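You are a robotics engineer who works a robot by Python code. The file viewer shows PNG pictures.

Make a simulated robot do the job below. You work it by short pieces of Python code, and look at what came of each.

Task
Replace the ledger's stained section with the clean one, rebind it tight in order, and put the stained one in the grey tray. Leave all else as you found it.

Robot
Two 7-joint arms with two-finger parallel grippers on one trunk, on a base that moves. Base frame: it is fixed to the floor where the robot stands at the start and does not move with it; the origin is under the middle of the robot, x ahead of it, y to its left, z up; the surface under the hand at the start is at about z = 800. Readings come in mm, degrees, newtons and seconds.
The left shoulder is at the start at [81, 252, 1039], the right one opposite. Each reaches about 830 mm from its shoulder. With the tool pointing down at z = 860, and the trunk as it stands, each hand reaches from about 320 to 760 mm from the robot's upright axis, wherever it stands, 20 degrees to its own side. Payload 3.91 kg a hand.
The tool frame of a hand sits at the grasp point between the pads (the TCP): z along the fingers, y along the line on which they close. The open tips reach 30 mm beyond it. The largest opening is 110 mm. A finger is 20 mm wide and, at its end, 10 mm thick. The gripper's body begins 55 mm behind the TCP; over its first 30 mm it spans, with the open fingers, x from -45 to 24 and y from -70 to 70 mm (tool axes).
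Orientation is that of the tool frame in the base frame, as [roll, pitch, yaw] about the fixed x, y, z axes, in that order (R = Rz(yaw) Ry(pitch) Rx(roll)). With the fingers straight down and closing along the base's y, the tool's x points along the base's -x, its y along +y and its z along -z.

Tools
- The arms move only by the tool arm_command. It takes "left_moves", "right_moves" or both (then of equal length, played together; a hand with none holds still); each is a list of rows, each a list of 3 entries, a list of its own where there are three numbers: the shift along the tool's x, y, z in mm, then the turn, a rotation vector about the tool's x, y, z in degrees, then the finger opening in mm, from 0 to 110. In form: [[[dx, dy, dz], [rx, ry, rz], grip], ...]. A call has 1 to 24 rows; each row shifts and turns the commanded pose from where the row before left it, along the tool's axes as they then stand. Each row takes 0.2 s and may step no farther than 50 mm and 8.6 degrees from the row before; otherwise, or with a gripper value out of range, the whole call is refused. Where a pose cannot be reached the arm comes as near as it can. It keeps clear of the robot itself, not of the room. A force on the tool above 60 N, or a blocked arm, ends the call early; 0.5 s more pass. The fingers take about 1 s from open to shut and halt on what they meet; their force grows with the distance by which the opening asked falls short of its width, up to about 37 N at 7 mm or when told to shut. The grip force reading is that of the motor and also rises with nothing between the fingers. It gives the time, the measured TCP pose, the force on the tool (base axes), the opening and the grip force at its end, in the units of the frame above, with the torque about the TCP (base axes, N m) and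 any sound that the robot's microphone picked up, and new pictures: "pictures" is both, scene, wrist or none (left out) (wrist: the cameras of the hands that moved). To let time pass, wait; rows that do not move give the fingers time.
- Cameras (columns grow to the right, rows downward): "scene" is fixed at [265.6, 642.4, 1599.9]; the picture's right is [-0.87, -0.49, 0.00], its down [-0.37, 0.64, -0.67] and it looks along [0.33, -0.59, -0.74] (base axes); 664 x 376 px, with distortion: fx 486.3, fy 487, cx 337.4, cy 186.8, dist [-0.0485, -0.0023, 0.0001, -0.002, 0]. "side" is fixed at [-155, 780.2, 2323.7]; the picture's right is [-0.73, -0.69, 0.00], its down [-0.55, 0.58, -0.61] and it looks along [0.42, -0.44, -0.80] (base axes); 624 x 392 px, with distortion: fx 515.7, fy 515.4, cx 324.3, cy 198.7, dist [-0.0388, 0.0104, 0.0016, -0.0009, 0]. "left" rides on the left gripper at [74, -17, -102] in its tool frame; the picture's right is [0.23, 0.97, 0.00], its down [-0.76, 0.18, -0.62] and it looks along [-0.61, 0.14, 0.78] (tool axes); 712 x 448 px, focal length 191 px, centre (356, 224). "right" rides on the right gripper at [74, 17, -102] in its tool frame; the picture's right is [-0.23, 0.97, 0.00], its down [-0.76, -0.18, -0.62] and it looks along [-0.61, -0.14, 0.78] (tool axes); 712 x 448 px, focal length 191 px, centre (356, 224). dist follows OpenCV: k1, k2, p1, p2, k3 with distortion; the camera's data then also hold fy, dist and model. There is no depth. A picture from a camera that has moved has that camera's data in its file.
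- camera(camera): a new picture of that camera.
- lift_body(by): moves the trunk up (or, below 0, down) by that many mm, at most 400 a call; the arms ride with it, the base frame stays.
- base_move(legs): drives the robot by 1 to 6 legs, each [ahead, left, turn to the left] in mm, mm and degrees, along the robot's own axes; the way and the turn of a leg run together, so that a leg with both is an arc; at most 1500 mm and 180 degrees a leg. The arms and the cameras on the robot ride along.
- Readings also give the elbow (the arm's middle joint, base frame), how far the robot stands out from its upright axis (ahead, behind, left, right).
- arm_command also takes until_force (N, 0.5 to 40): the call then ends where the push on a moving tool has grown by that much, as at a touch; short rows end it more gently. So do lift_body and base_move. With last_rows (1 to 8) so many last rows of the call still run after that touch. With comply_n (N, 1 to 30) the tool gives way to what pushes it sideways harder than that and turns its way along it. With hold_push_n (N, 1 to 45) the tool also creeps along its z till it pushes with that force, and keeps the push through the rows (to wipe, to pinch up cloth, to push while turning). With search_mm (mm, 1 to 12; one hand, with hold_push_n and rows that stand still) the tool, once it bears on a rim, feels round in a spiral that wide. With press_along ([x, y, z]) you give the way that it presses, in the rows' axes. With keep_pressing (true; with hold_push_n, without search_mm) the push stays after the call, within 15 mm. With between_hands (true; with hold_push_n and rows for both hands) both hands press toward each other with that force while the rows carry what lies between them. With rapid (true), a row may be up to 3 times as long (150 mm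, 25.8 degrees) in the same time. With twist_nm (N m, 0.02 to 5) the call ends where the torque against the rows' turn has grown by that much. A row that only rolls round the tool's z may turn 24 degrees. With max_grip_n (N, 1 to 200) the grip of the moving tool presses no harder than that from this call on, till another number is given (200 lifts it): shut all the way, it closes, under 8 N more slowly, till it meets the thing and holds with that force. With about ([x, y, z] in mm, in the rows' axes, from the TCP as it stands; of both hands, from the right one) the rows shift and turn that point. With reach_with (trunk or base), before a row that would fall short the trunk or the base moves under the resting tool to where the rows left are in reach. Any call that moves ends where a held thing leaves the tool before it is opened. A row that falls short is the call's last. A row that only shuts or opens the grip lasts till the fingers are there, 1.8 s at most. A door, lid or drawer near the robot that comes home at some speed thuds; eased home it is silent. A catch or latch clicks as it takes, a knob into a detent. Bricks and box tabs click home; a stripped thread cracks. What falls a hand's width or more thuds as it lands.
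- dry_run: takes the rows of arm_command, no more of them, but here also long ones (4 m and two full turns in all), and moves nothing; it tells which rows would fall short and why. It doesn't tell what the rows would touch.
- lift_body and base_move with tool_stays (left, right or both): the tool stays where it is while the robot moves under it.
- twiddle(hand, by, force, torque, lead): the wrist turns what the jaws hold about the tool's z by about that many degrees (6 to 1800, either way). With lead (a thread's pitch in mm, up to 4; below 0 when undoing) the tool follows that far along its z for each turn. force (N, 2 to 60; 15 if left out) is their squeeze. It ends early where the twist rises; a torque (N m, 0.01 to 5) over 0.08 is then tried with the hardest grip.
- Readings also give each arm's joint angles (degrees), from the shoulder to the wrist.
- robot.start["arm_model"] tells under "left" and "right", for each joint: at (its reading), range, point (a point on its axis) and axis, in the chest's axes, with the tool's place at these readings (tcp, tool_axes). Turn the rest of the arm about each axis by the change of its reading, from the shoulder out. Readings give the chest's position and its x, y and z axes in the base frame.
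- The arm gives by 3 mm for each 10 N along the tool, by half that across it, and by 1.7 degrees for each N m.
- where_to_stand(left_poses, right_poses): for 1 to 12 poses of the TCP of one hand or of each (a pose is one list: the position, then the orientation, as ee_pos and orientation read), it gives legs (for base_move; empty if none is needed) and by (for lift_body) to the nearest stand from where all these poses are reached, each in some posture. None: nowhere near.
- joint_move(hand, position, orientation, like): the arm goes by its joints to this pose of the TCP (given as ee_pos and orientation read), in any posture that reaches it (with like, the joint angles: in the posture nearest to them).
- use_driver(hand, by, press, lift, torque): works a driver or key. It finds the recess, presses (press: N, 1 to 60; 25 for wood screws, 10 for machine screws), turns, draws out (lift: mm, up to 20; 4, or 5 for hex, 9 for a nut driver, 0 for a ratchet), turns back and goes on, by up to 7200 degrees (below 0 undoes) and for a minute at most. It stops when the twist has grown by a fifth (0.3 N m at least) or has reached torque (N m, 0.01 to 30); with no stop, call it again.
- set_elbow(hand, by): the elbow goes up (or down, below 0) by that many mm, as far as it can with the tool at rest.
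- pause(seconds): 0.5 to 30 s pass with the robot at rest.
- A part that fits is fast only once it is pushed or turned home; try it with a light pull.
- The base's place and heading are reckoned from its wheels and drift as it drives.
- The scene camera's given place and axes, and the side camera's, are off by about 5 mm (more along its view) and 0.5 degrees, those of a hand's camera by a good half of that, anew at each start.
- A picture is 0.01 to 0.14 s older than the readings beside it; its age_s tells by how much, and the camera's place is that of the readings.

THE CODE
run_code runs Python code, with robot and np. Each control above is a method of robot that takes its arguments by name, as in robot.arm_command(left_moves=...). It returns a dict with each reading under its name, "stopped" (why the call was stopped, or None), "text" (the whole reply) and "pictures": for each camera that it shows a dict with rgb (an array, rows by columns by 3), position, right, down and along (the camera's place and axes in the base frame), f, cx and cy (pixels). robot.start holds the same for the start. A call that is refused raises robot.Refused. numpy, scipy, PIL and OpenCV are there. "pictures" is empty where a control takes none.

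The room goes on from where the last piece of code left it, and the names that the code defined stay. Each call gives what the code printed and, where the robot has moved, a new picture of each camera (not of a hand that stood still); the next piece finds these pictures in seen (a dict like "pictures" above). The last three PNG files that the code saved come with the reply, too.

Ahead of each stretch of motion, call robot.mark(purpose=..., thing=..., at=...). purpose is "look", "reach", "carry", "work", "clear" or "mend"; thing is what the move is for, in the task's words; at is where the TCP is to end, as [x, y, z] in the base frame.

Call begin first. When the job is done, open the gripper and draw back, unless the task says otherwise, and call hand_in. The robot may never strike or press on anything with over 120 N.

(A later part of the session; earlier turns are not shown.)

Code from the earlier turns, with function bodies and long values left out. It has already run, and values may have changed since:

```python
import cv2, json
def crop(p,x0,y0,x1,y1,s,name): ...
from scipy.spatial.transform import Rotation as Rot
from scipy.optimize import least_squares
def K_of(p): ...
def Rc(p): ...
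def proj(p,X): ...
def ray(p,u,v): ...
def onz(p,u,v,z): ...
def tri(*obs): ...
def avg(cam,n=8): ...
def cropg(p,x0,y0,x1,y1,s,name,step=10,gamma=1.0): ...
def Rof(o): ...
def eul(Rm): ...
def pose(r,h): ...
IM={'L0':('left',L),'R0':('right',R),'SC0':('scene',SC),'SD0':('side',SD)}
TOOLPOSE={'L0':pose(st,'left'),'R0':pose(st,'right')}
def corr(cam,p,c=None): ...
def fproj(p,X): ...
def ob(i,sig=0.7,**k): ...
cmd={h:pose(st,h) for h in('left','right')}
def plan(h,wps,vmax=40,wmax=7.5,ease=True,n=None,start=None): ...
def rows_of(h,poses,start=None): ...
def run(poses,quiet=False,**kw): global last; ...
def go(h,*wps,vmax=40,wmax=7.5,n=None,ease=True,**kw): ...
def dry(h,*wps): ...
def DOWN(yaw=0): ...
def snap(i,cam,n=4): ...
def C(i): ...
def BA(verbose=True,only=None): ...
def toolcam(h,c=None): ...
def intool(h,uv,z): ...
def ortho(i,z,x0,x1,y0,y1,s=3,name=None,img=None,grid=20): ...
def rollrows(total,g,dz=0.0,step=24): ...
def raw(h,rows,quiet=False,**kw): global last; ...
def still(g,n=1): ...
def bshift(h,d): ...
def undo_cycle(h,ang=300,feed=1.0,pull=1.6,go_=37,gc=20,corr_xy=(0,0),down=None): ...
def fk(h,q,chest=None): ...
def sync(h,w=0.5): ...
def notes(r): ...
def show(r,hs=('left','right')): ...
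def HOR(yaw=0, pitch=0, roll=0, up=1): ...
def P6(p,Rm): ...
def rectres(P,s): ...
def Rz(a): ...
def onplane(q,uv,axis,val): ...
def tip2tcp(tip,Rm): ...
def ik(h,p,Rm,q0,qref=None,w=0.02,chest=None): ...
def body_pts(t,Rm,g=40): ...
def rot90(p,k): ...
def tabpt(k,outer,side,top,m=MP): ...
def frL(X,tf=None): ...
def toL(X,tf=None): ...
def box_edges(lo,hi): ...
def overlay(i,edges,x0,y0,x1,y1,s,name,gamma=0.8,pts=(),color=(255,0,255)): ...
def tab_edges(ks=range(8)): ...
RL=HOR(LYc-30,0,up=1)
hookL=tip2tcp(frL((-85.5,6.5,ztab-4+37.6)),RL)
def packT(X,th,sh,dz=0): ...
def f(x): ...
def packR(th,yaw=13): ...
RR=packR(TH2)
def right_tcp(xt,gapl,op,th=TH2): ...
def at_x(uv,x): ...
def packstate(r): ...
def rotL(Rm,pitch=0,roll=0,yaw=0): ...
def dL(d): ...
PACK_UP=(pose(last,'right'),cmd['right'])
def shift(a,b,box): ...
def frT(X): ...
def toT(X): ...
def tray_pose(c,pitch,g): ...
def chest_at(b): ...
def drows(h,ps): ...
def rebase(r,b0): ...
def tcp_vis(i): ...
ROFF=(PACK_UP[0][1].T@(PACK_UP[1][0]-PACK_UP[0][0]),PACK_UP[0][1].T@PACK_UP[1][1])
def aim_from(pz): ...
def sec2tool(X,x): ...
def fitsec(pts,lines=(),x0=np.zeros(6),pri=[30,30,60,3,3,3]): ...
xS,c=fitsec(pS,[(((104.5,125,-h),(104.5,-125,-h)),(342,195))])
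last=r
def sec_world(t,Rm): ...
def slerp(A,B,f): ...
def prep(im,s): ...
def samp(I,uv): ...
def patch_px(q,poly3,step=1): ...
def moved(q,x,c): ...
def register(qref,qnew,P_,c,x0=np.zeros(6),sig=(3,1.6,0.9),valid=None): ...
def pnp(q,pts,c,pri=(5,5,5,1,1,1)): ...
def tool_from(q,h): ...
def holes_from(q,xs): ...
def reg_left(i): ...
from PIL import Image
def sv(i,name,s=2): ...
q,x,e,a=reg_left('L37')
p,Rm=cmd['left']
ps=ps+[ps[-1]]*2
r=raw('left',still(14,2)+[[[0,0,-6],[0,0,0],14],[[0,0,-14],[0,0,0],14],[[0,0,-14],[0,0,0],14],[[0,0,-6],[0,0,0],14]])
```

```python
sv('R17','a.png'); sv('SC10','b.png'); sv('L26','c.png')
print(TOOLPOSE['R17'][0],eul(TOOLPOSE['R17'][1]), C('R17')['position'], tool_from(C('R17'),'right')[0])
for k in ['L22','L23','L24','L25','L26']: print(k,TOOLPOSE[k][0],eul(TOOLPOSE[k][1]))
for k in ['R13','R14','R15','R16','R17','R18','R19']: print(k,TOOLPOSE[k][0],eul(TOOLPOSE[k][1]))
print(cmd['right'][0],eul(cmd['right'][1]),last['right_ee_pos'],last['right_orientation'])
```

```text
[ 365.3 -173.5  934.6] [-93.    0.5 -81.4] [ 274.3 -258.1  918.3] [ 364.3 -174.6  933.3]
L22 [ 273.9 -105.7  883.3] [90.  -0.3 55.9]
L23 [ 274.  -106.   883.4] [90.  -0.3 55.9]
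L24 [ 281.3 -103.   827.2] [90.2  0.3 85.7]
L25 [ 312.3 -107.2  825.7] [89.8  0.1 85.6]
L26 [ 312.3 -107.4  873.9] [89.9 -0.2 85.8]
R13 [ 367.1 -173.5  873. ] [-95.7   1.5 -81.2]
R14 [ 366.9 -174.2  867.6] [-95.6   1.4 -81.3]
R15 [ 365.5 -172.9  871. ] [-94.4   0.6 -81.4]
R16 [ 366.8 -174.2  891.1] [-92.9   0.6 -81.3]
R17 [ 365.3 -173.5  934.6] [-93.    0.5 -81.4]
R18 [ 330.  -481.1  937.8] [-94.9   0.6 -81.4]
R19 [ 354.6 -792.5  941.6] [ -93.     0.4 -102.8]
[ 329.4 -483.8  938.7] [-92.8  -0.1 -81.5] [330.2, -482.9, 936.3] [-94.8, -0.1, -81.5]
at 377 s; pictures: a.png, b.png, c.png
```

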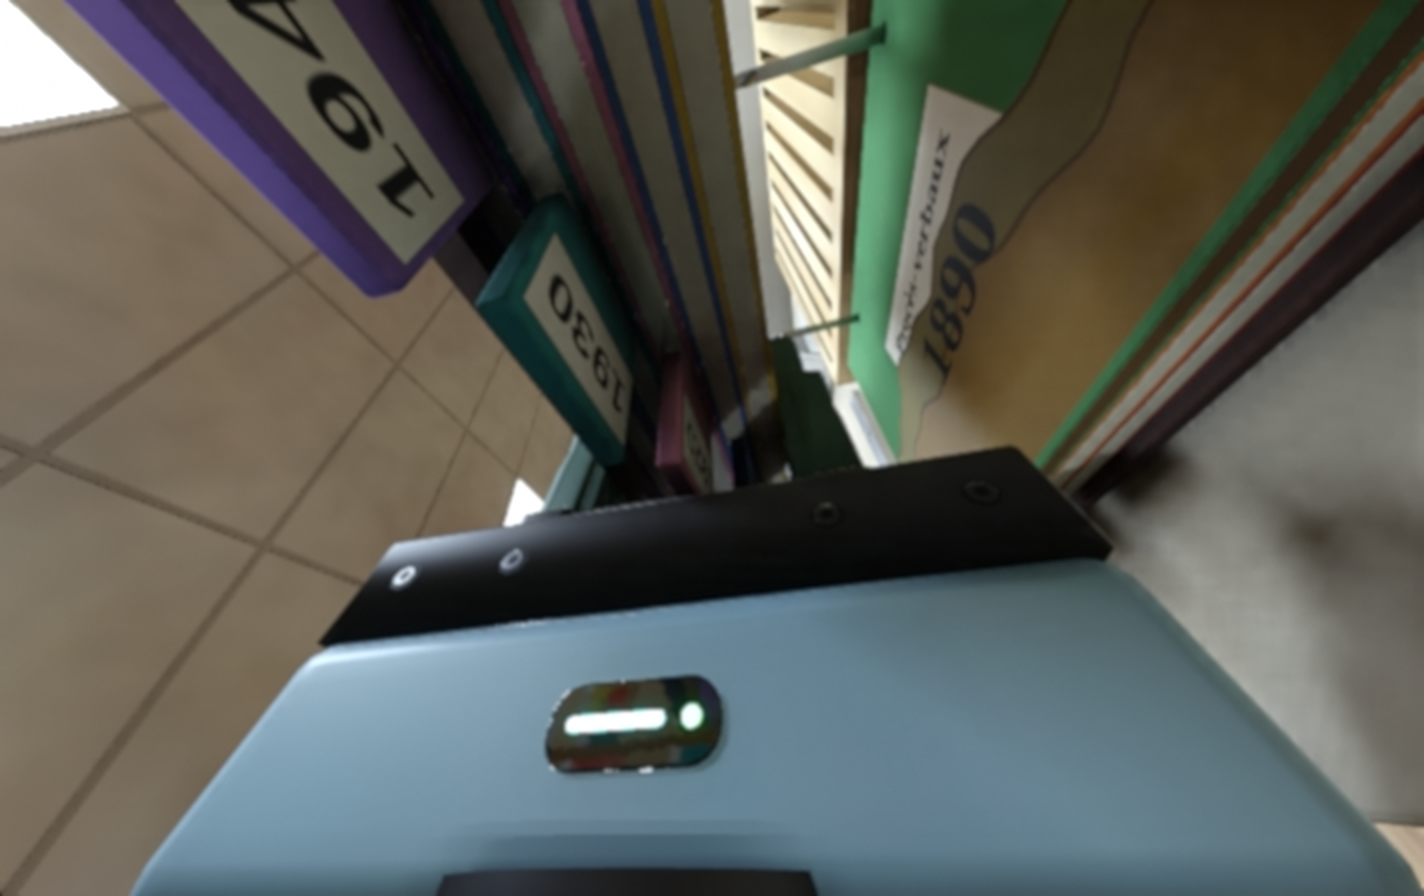

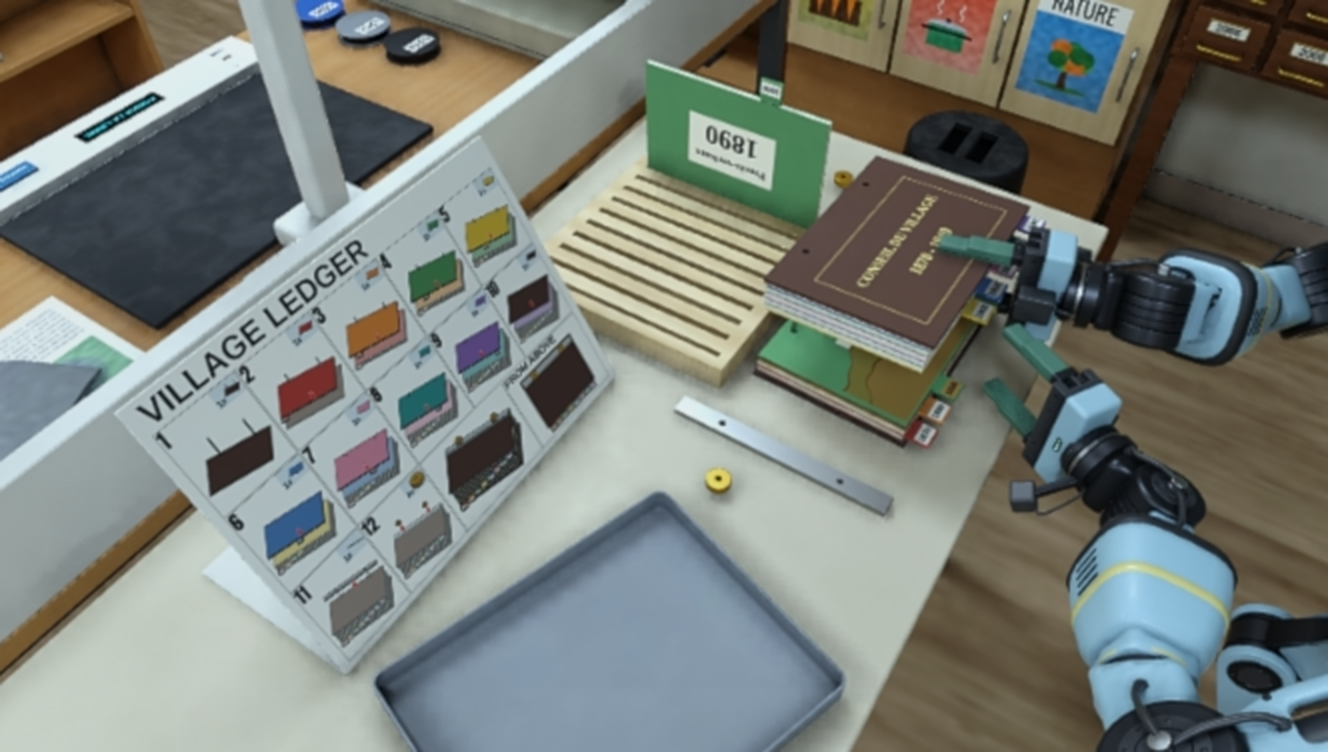

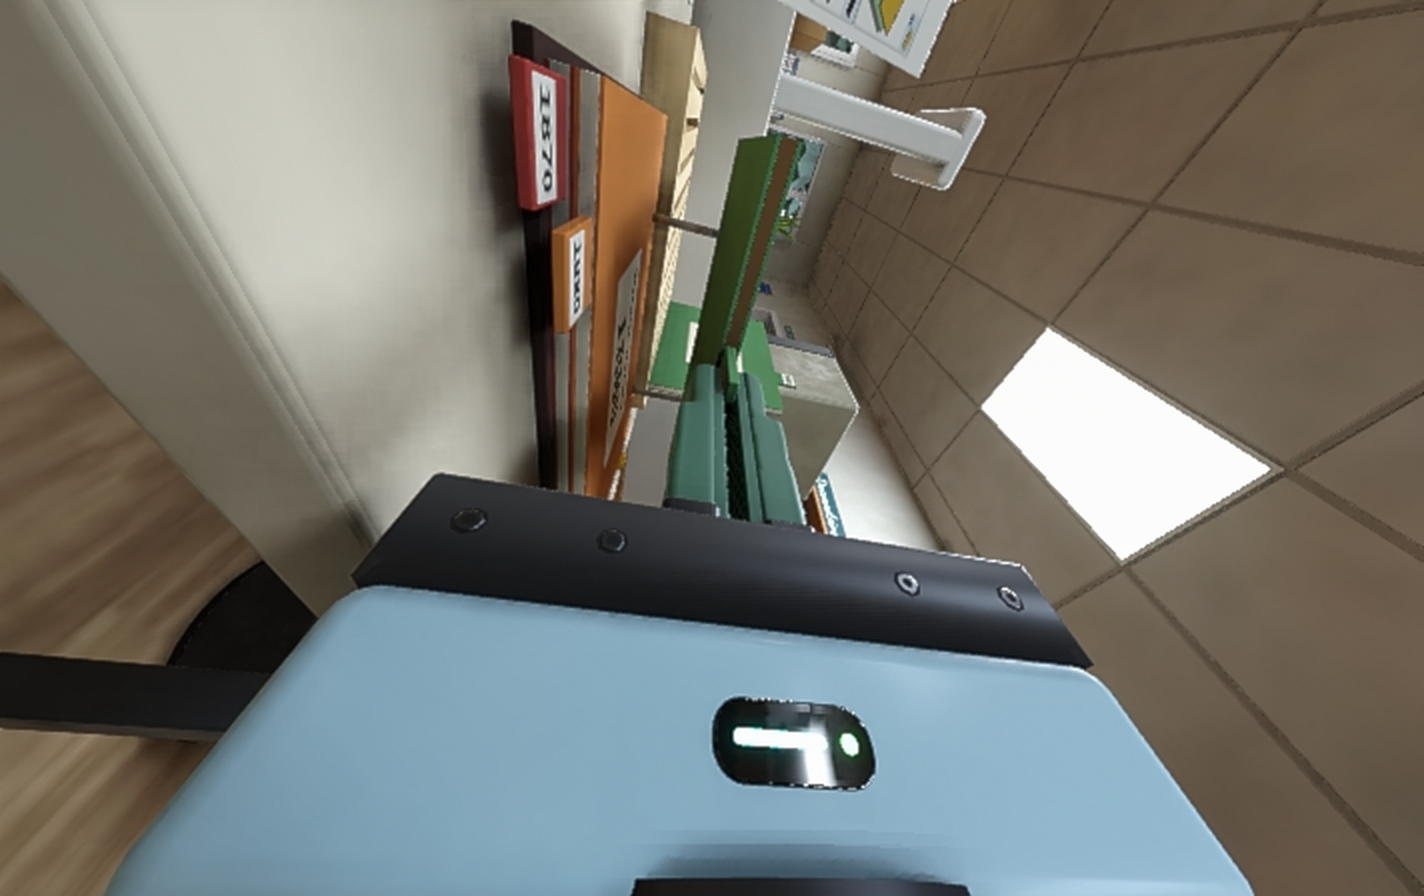

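```python
DR=np.array([0.8,3.2,0])
tgt=aim_from((PACK_UP[0][0]+DR+[0,0,5],PACK_UP[0][1])); print(tgt[0],eul(tgt[1]),eul(PACK_UP[1][1]))
pr,Rr=cmd['right']
RT=PACK_UP[1][1]
wr=[(pr+[8,45,17],RT),(tgt[0]+[-2,-35,13],RT),(tgt[0],RT)]
psr=plan('right',wr,vmax=22,wmax=1.5)
preL=hookL+DR-60*RL[:,2]; preL[2]=886
psl=plan('left',[(preL,RL,76)],vmax=12,wmax=4.5)
print(len(psr),len(psl),preL)
N=len(psr); psl2=psl+[psl[-1]]*(N-len(psl))
print(robot.dry_run(left_moves=rows_of('left',psl2),right_moves=rows_of('right',psr))['text'])
```

```text
[ 365.2 -171.1  942.5] [-91.    0.5 -81.3] [-91.    0.5 -81.3]
16 8 [264.9 -94.6 886. ]
every row is in reach
at 379 s; pictures: scene, side
```

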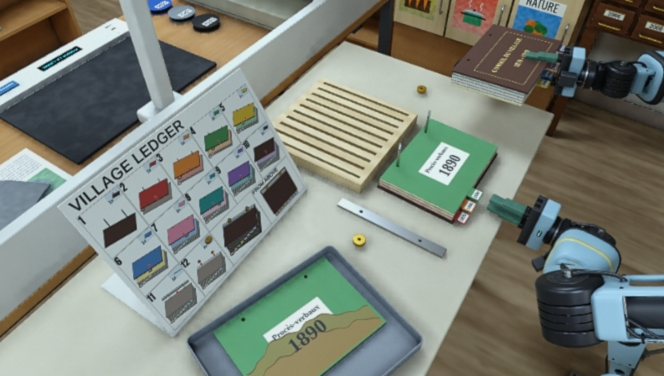

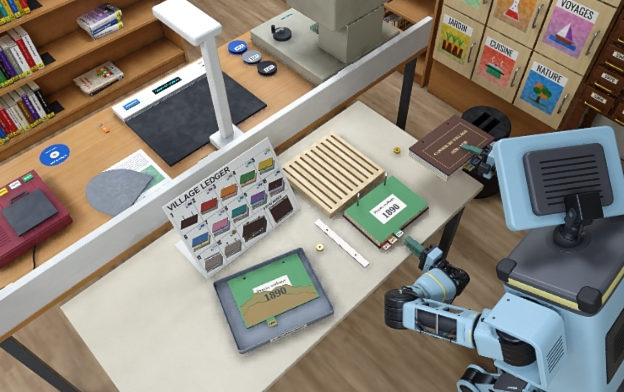

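```python
robot.mark(purpose='carry',thing='upper sections and front cover back over the posts',at=[366,-170,940])
r=run({'left':psl2+[psl2[-1]],'right':psr+[psr[-1]]})
packstate(r)
snap('R21','right'); snap('L40','left'); snap('SC19','scene')
sv('R21','a.png'); sv('L40','b.png'); sv('SC19','c.png')
```

```text
t 383.5 stopped None []
  left [263.1, -93.1, 886.8] [90.7, 0.1, 55.9] F [-0.3, -0.2, -0.6] T [0.0, 0.03, -0.01] open 75.7 0.0 q [103.4, 30.9, -125.4, 117.0, -45.5, -67.9, 32.3]
  right [366.2, -167.9, 939.3] [-92.9, 0.6, -81.2] F [0.5, -0.7, -15.1] T [-0.14, 1.06, 0.02] open 45.3 37.0 q [55.2, 14.0, -51.2, 105.5, -36.6, -54.0, -28.4]
   >> left joints allow a turn about the tool's z of: [220.0, -300.0]
   >> right joints allow a turn about the tool's z of: [100.0, -230.0]
tcp [-56.3 -10.8 940.2] yaw,pitch,roll [0.12, 2.96, -0.07] F [  0.6  -0.7 -15.1] T [-0.22, 1.05, 0.02] open 45.3 37.0
at 387 s; pictures: scene, right, left, side, a.png, b.png, c.png
```

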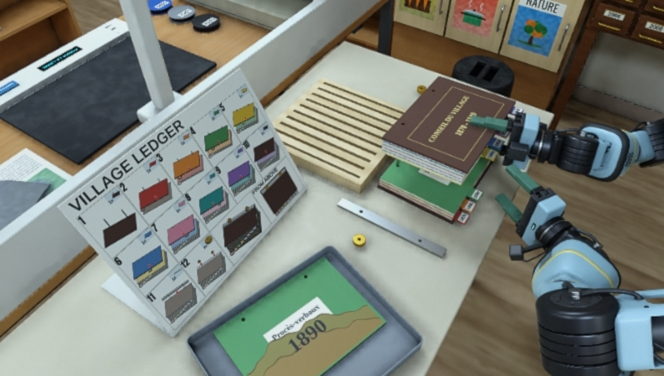

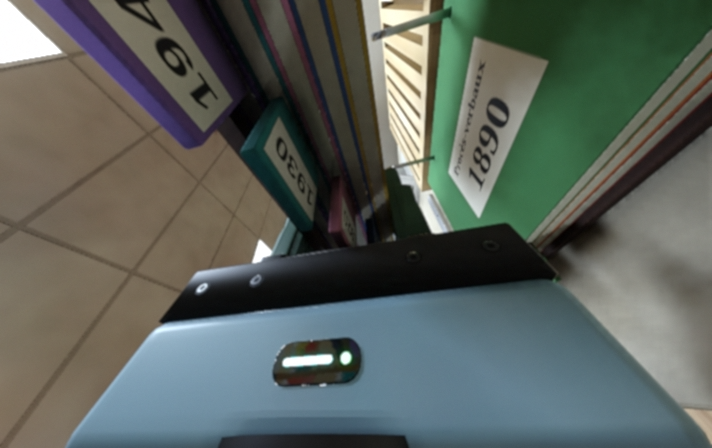

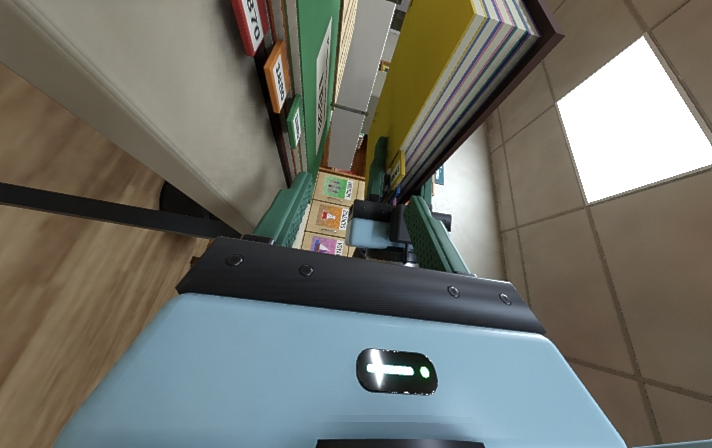

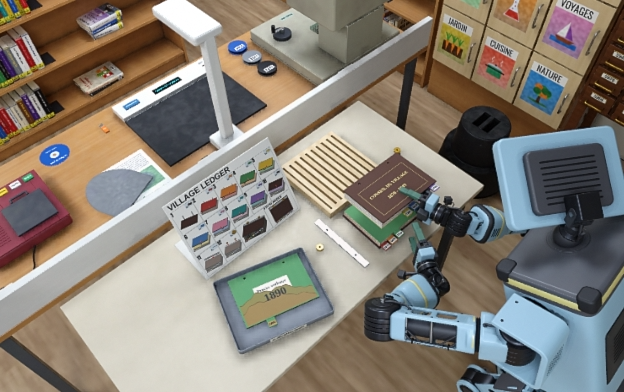

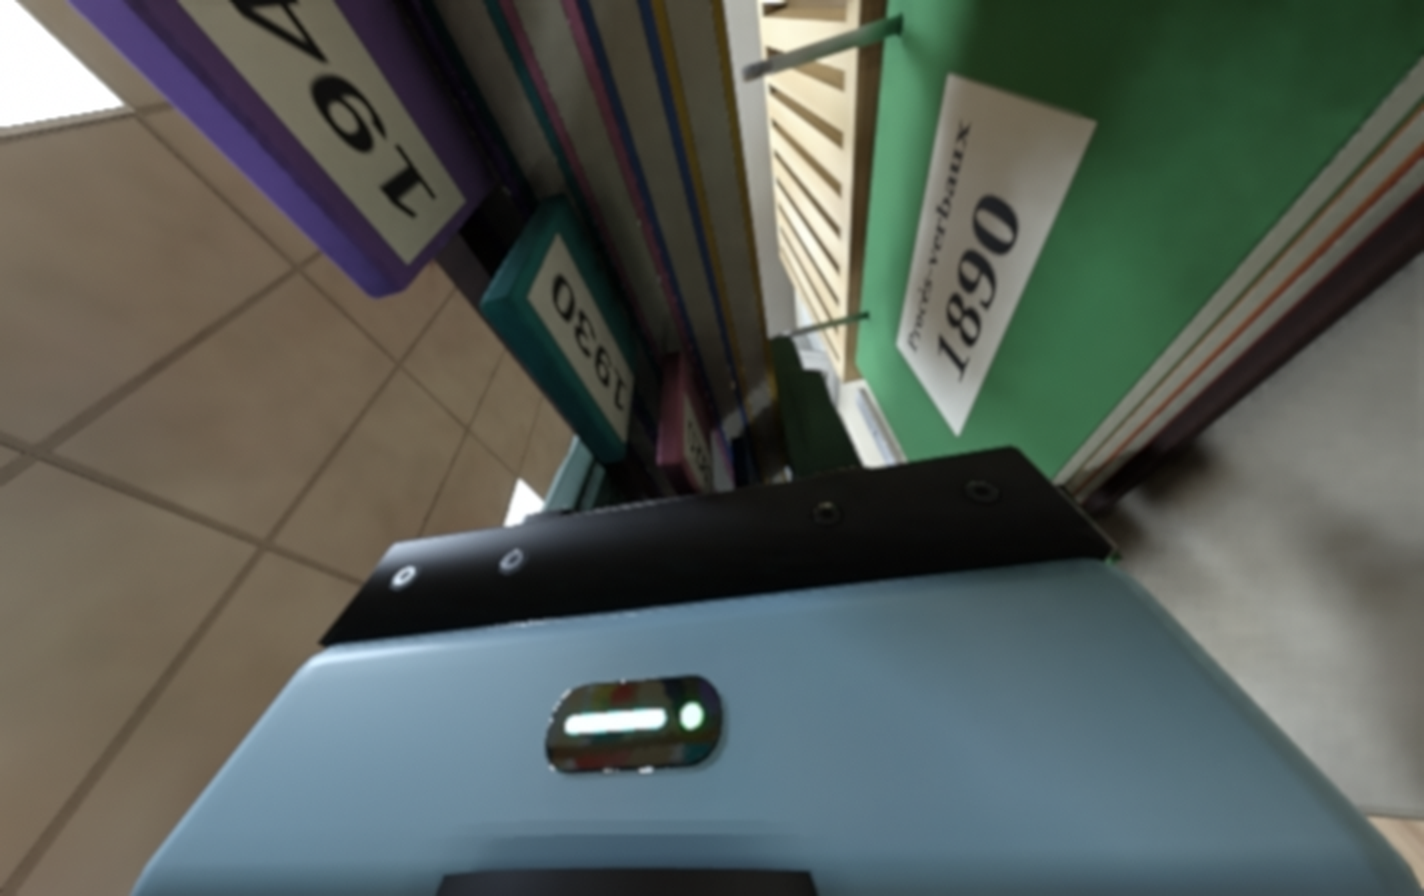

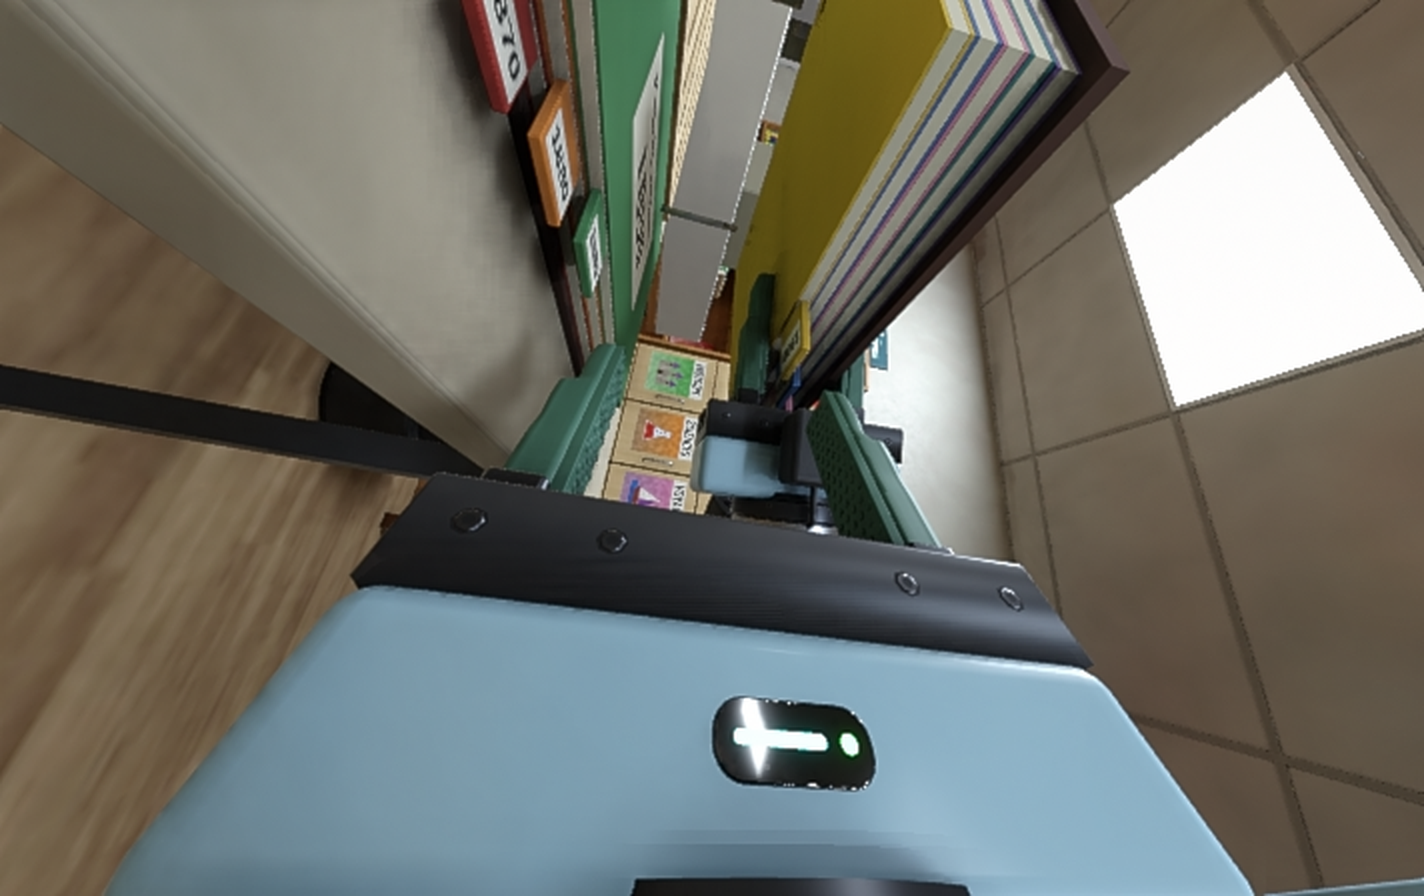

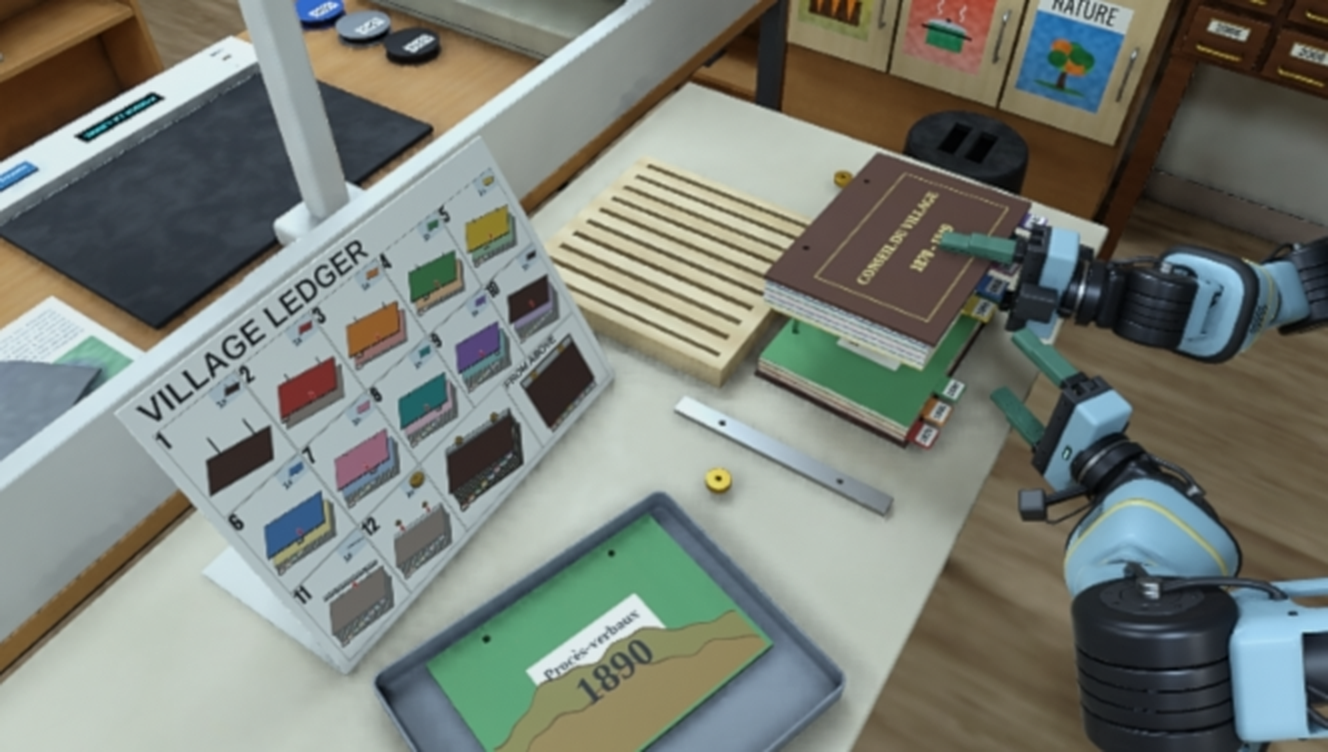

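```python
Q17=C('R17')
def pxplane(q,poly,p0,n):
    H,W=q['rgb'].shape[:2]; m=np.zeros((H,W),np.uint8); cv2.fillPoly(m,[np.round(poly).astype(np.int32)],1)
    vv,uu=np.nonzero(m); K,dd=K_of(q); nn=cv2.undistortPoints(np.c_[uu,vv].astype(float).reshape(-1,1,2),K,dd).reshape(-1,2)
    d=np.c_[nn,np.ones(len(nn))]@Rc(q); k=((np.array(p0)-q['position'])@n)/(d@n); return q['position']+d*k[:,None]
ex=dL([1,0,0]); ez=np.array([0,0,1.])
print(fproj(Q17,frL([(91,-70,895),(91,-70,829.3),(91,70,895),(91,70,829.3),(-75.5,-100,821.5),(-75.5,-30,821.5),(-75.5,-100,806),(-75.5,-30,806)])))
Prack=np.r_[pxplane(Q17,[(383,2),(422,2),(421,13),(383,26)],(0,0,830),ez),pxplane(Q17,[(385,45),(421,31),(418,152),(400,156),(390,120)],(0,0,830),ez)]
Ppost=np.r_[pxplane(Q17,[(370,33),(440,9),(444,24),(372,47)],frL((91,0,850)),ex),pxplane(Q17,[(398,161),(431,154),(432,163),(400,170)],frL((91,0,850)),ex)]
Pedge=pxplane(Q17,[(706,30),(706,95),(560,238),(536,228)],frL((-75.5,0,815)),ex)
PR=np.r_[Prack,Ppost,Ppost,Pedge[::2]]
def reg_right(i,P_=None,x0=np.zeros(6)):
    q=C(i); c=pose(last,'right')[0]; x,e,a=register(Q17,q,PR if P_ is None else P_,c,x0=x0); return moved(q,x,c),x,e,a
RT17=tool_from(Q17,'right')
holesT=lambda zz:(frL([(91,70,zz),(91,-70,zz)])-RT17[0])@RT17[1]
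HB=holesT(904); HT=holesT(949)
def rep(q):
    t,Rm=tool_from(q,'right'); print('tcp',toL(t).round(2).tolist(),'bottom',toL(HB@Rm.T+t).round(2).tolist(),'top',toL(HT@Rm.T+t).round(2).tolist())
rep(Q17)
for P_ in [PR,np.r_[Prack,Pedge[::2]],np.r_[Ppost,Pedge[::2]]]:
    q,x,e,a=reg_right('R21',P_,x0=[0,-4,0,0,0,0]); print(x,e,a); rep(q)
a=IM['R17'][1]['rgb'].astype(float); b=IM['R21'][1]['rgb'].astype(float)
g=lambda im:(np.clip(im/255,0,1)**0.6*255).astype(np.uint8)
Image.fromarray(np.vstack([g(a)[:250,20:460],g(b)[:250,20:460]])).resize((440*3,500*3),Image.LANCZOS).save('a.png')
```

```text
[[ 364.6   43.3]
 [ 439.    18.7]
 [ 382.5  170.1]
 [ 428.   158.6]
 [ 827.9 -132.3]
 [ 578.7  169.1]
 [ 934.1 -168.5]
 [ 615.4  160.7]]
tcp [-57.65, -17.51, 934.24] bottom [[91.0, 70.0, 904.0], [91.0, -70.0, 904.0]] top [[91.0, 70.0, 949.0], [91.0, -70.0, 949.0]]
[ 1.5 -4.4 -0.5  0.4  0.1 -0.1] 0.06978918 0.19417173
tcp [-56.1, -16.28, 939.43] bottom [[92.53, 71.42, 909.63], [92.6, -68.58, 909.09]] top [[92.5, 71.25, 954.63], [92.57, -68.75, 954.09]]
[ 1.3 -4.1  0.5  0.2  0.2 -0.2] 0.04870355 0.18150899
tcp [-56.33, -15.97, 940.4] bottom [[92.32, 71.52, 910.06], [92.24, -68.48, 909.83]] top [[92.39, 71.44, 955.06], [92.32, -68.56, 954.83]]
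[ 2.2 -3.8 -0.2  0.2  0.5 -0.2] 0.07640299 0.19172733
tcp [-55.46, -15.65, 939.76] bottom [[93.17, 71.6, 908.68], [92.91, -68.4, 908.64]] top [[93.43, 71.59, 953.68], [93.17, -68.41, 953.64]]
at 387 s; pictures: a.png
```

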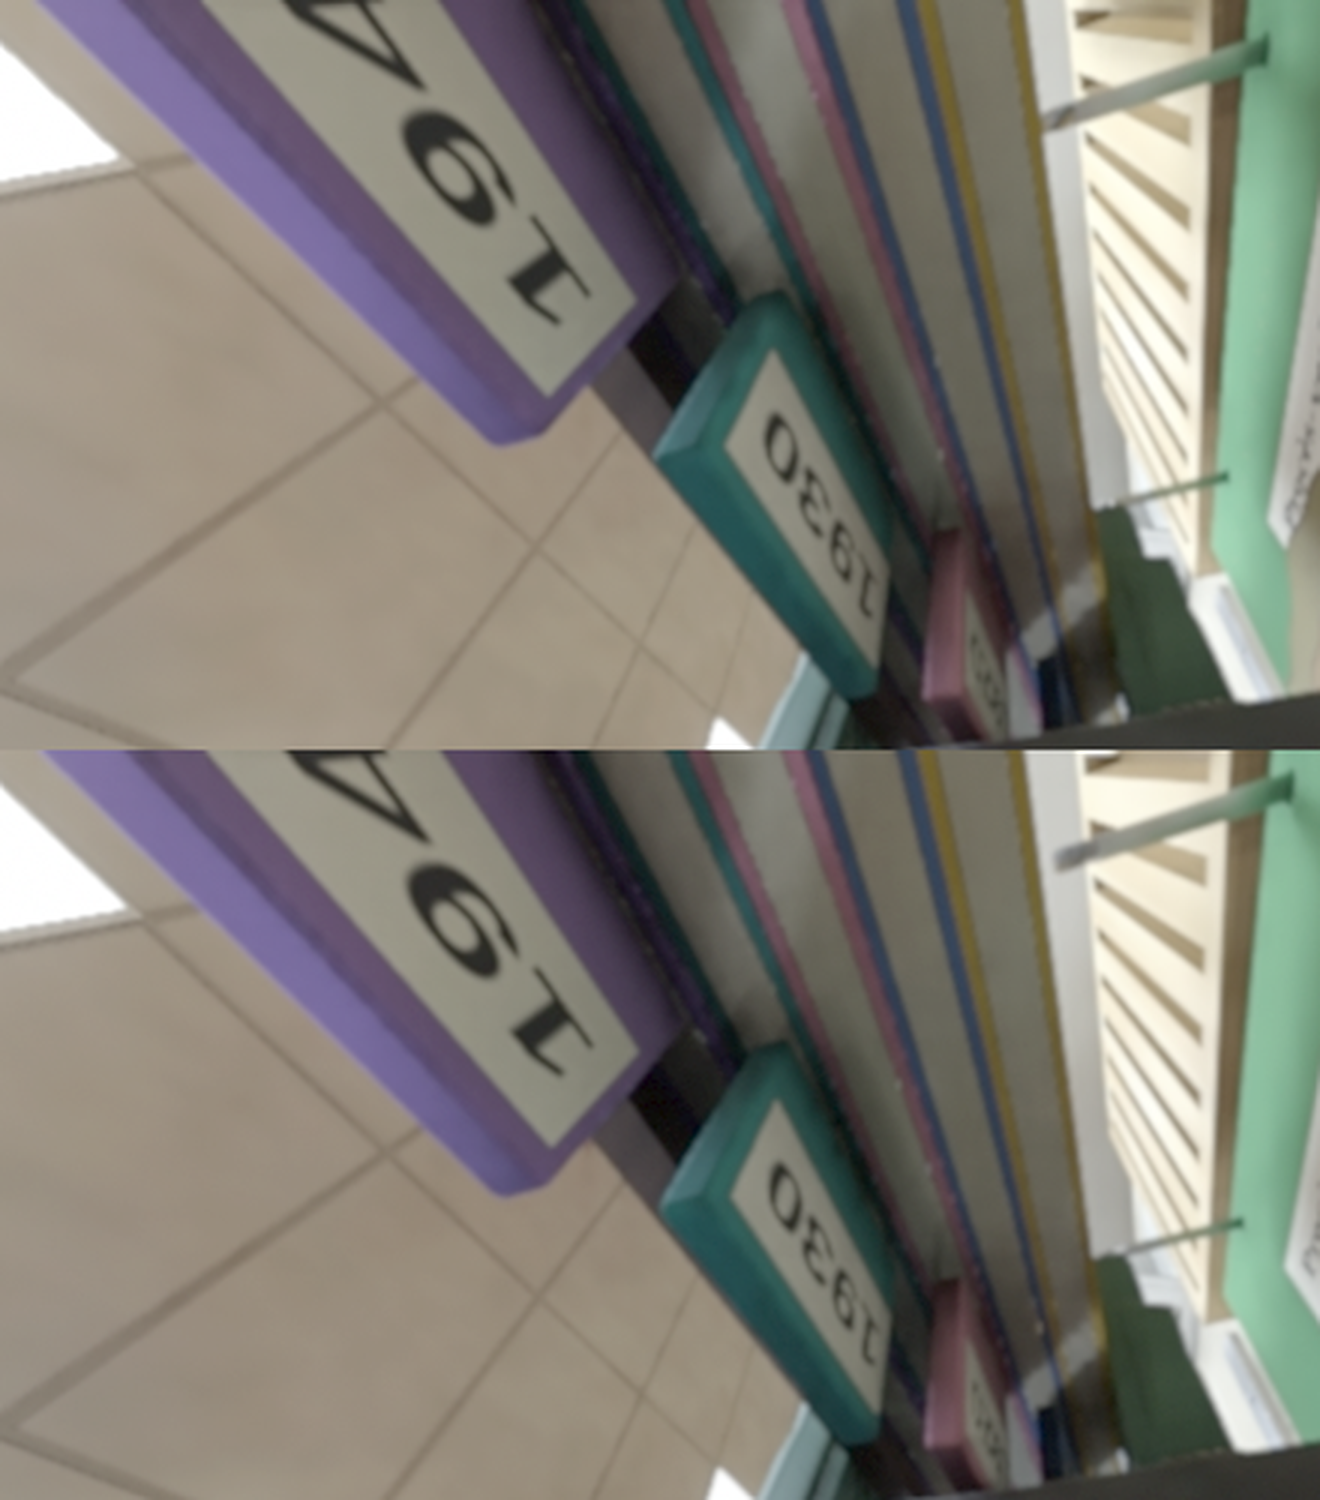

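```python
S10=C('SC10')
def cover_reg(i,dz,ref='SC10',zc=955):
    qr=C(ref); qn=C(i)
    Pc=pxplane(qr,[(386,137),(438,80),(500,98),(470,112),(466,132),(484,137),(463,170)],frL((0,0,zc+5)),dL([np.sin(np.radians(3)),0,np.cos(np.radians(3))]))
    c=frL((91,0,zc)); y=np.zeros(3)
    for s_ in (2,1,0.7):
        A=samp(prep(qr['rgb'],s_),fproj(qr,Pc)); I=prep(qn['rgb'],s_)
        f=lambda y:(samp(I,fproj(qn,(Pc-c)@Rz(y[2]).T+c+dL([y[0],y[1],dz])))-A).ravel()
        s=least_squares(lambda u:f(y+u-1),np.ones(3),diff_step=0.03,loss='soft_l1',f_scale=0.04); y=y+s.x-1
    return y.round(2).tolist(),np.sqrt(np.mean(f(y)**2))
for dz in (4.5,5.3,6): print(dz,cover_reg('SC19',dz))
for k in ['SC8','SC9','SC10']: print(k, IM[k][1].get('t'))
sv('SC9','a.png'); sv('R16','b.png')
```

```text
4.5 ([-0.29, 0.47, -0.17], np.float32(0.03263159))
5.3 ([-0.58, 1.37, -0.19], np.float32(0.032880653))
6 ([-0.83, 2.14, -0.2], np.float32(0.033204272))
SC8 None
SC9 None
SC10 None
at 387 s; pictures: a.png, b.png
```

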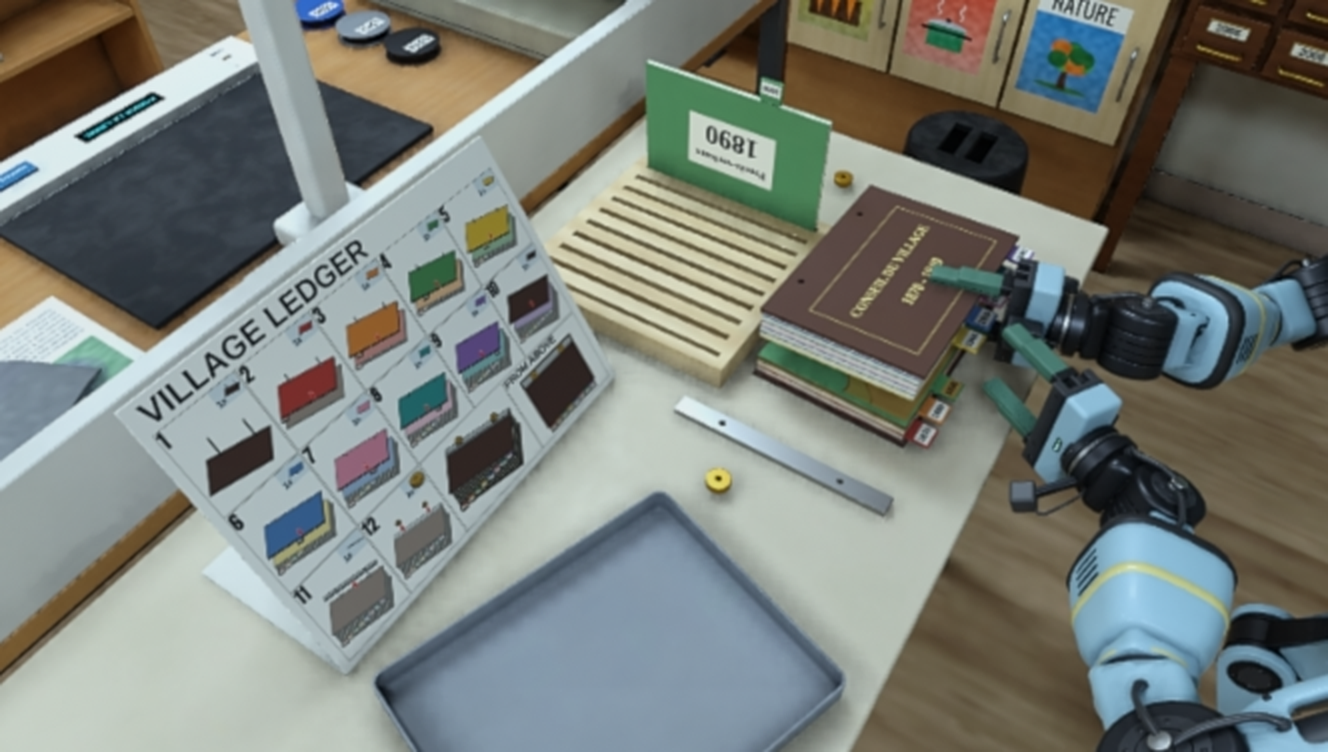

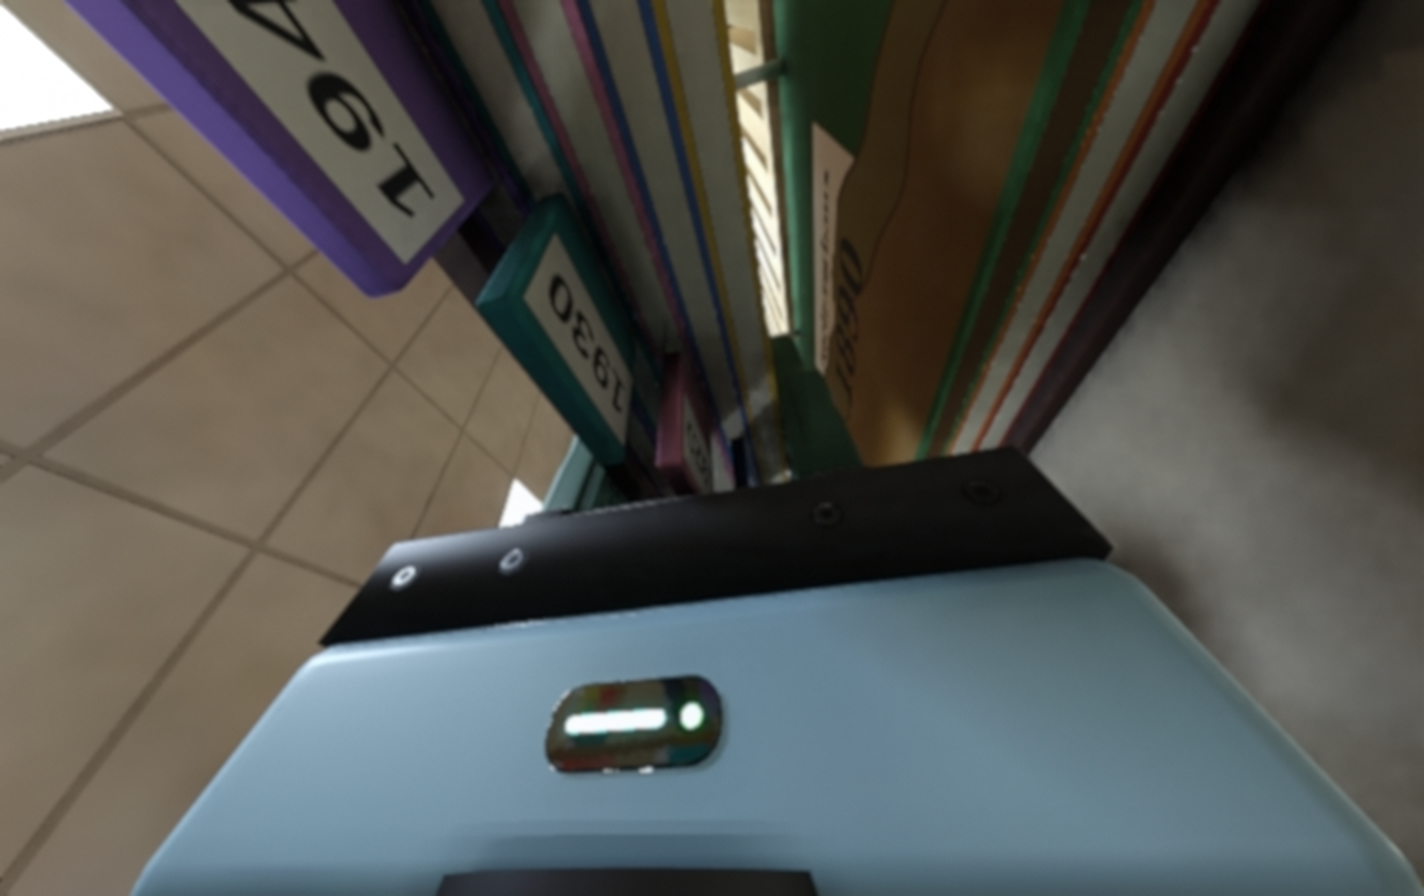

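```python
def flat_reg(ref,i,poly,z):
    qr=C(ref); qn=C(i); Pc=pxplane(qr,poly,(0,0,z),ez); y=np.zeros(2)
    for s_ in (1.5,0.7):
        A=samp(prep(qr['rgb'],s_),fproj(qr,Pc)); I=prep(qn['rgb'],s_)
        f=lambda y:(samp(I,fproj(qn,Pc+dL([y[0],y[1],0])))-A).ravel()
        s=least_squares(lambda u:f(y+u-1),np.ones(2),diff_step=0.03,loss='soft_l1',f_scale=0.04); y=y+s.x-1
    return y.round(2).tolist(),np.sqrt(np.mean(f(y)**2))
print('tabs',flat_reg('SC10','SC19',[(452,212),(464,198),(478,202),(466,228),(450,224)],815))
print('back-left',flat_reg('SC10','SC19',[(374,183),(381,182),(452,218),(450,227),(374,190)],806))
print('rack',flat_reg('SC10','SC19',[(290,130),(320,100),(375,125),(355,185),(300,160)],830))
def joint(iR,iS,x0=np.zeros(6),PRx=None,w=1.0):
    PRx=PR if PRx is None else PRx
    qn=C(iR); qs=C(iS); t17,R17_=RT17; tc=toolcam('right')
    Pc=pxplane(S10,[(386,137),(438,80),(500,98),(470,112),(466,132),(484,137),(463,170)],frL((0,0,960)),dL([np.sin(np.radians(3)),0,np.cos(np.radians(3))]))
    x=np.array(x0,float); c=frL((91,0,904))
    for s_ in (2.5,1.4,0.8):
        A1=samp(prep(Q17['rgb'],s_),fproj(Q17,PRx)); I1=prep(qn['rgb'],s_); A2=samp(prep(S10['rgb'],s_),fproj(S10,Pc)); I2=prep(qs['rgb'],s_)
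        def f(x):
            xx=np.r_[dL(x[:3]),dL(x[3:])]; q=moved(Q17,xx,c); Rr=Rot.from_rotvec(np.radians(xx[3:])).as_matrix()
            uv=fproj(q,PRx); ok=(uv[:,1]>1)
            return np.r_[((samp(I1,uv)-A1)*ok[:,None]).ravel(),w*(samp(I2,fproj(qs,(Pc-c)@Rr.T+c+xx[:3]))-A2).ravel()]
        s=least_squares(lambda u:f(x+u-1),np.ones(6),diff_step=0.03,loss='soft_l1',f_scale=0.04); x=x+s.x-1
    e=f(x); n=A1.size
    return x.round(2).tolist(),np.sqrt(np.mean(e[:n]**2)),np.sqrt(np.mean(e[n:]**2))
print(samp(prep(Q17['rgb'],1),fproj(Q17,PR)).shape)
print(joint('R21','SC19',[0,1,5,0,0,0]))
print(joint('R21','SC19',[0,1,5,0,0,0],np.r_[Prack,Ppost]))
print(joint('R21','SC19',[0,1,5,0,0,0],Prack))
print(joint('R21','SC19',[0,1,5,0,0,0],Ppost))
```

```text
tabs ([-1.73, 0.41], np.float32(0.061938006))
back-left ([-0.49, 0.01], np.float32(0.051650707))
rack ([0.03, -0.01], np.float32(0.004137131))
(11503, 3)
([1.61, 1.55, 5.01, 0.09, -0.26, 0.09], np.float32(0.09071679), np.float32(0.047821064))
([-0.04, 1.34, 5.51, 0.05, -0.32, -0.18], np.float32(0.05817469), np.float32(0.03223504))
([-0.62, 1.7, 6.0, -0.09, -0.12, -0.23], np.float32(0.025634736), np.float32(0.033136193))
([0.42, 1.24, 5.04, 0.23, -0.53, 0.01], np.float32(0.095933124), np.float32(0.03256803))
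at 387 s; pictures: none, as the robot has not moved
```

```python
for k in ['SC9','SC11','SC12','SC13','SC14','SC15','SC16','SC17','SC18','SC19']:
    print(k,'red tab',flat_reg('SC10',k,[(457,214),(461,209),(470,212),(465,224),(456,222)],811),'orange',flat_reg('SC10',k,[(461,207),(467,199),(476,201),(471,212)],819),'back corner',flat_reg('SC10',k,[(374,184),(379,184),(390,194),(386,197),(374,191)],805))
ims=[Image.fromarray(np.clip(IM[k][1]['rgb'],0,255).astype(np.uint8)).crop((365,100,505,235)).resize((700,675),Image.LANCZOS) for k in ['SC11','SC18']]
o=Image.new('RGB',(1400,675)); [o.paste(im,(700*i,0)) for i,im in enumerate(ims)]; o.save('a.png')
```

```text
SC9 red tab ([0.21, -0.08], np.float32(0.019459525)) orange ([0.2, -0.1], np.float32(0.017721012)) back corner ([0.09, 0.06], np.float32(0.029012326))
SC11 red tab ([-0.45, 0.19], np.float32(0.06909695)) orange ([-0.05, 0.74], np.float32(0.111484885)) back corner ([0.08, 0.07], np.float32(0.009194273))
SC12 red tab ([0.21, -0.03], np.float32(0.03680773)) orange ([0.34, -0.25], np.float32(0.06553603)) back corner ([0.17, -0.17], np.float32(0.025728647))
SC13 red tab ([0.1, 0.24], np.float32(0.03633634)) orange ([0.34, -0.28], np.float32(0.066139735)) back corner ([0.26, -0.14], np.float32(0.025674926))
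SC14 red tab ([0.18, 0.64], np.float32(0.09062142)) orange ([0.23, -0.47], np.float32(0.06989324)) back corner ([0.28, -0.11], np.float32(0.025460377))
SC15 red tab ([0.03, 0.41], np.float32(0.05980924)) orange ([0.3, -0.43], np.float32(0.06540421)) back corner ([0.32, -0.11], np.float32(0.02617407))
SC16 red tab ([0.07, 0.15], np.float32(0.033151366)) orange ([0.37, -0.36], np.float32(0.06711499)) back corner ([0.37, -0.13], np.float32(0.026275538))
SC17 red tab ([0.07, 0.15], np.float32(0.03320853)) orange ([0.37, -0.35], np.float32(0.067133665)) back corner ([0.37, -0.13], np.float32(0.026363943))
SC18 red tab ([-1.99, 0.2], np.float32(0.057836466)) orange ([-1.93, 1.01], np.float32(0.080977246)) back corner ([-1.95, 0.33], np.float32(0.03408563))
SC19 red tab ([-1.72, 0.21], np.float32(0.037363302)) orange ([-1.85, 1.02], np.float32(0.06470288)) back corner ([-2.04, 0.34], np.float32(0.031984102))
at 387 s; pictures: a.png
```

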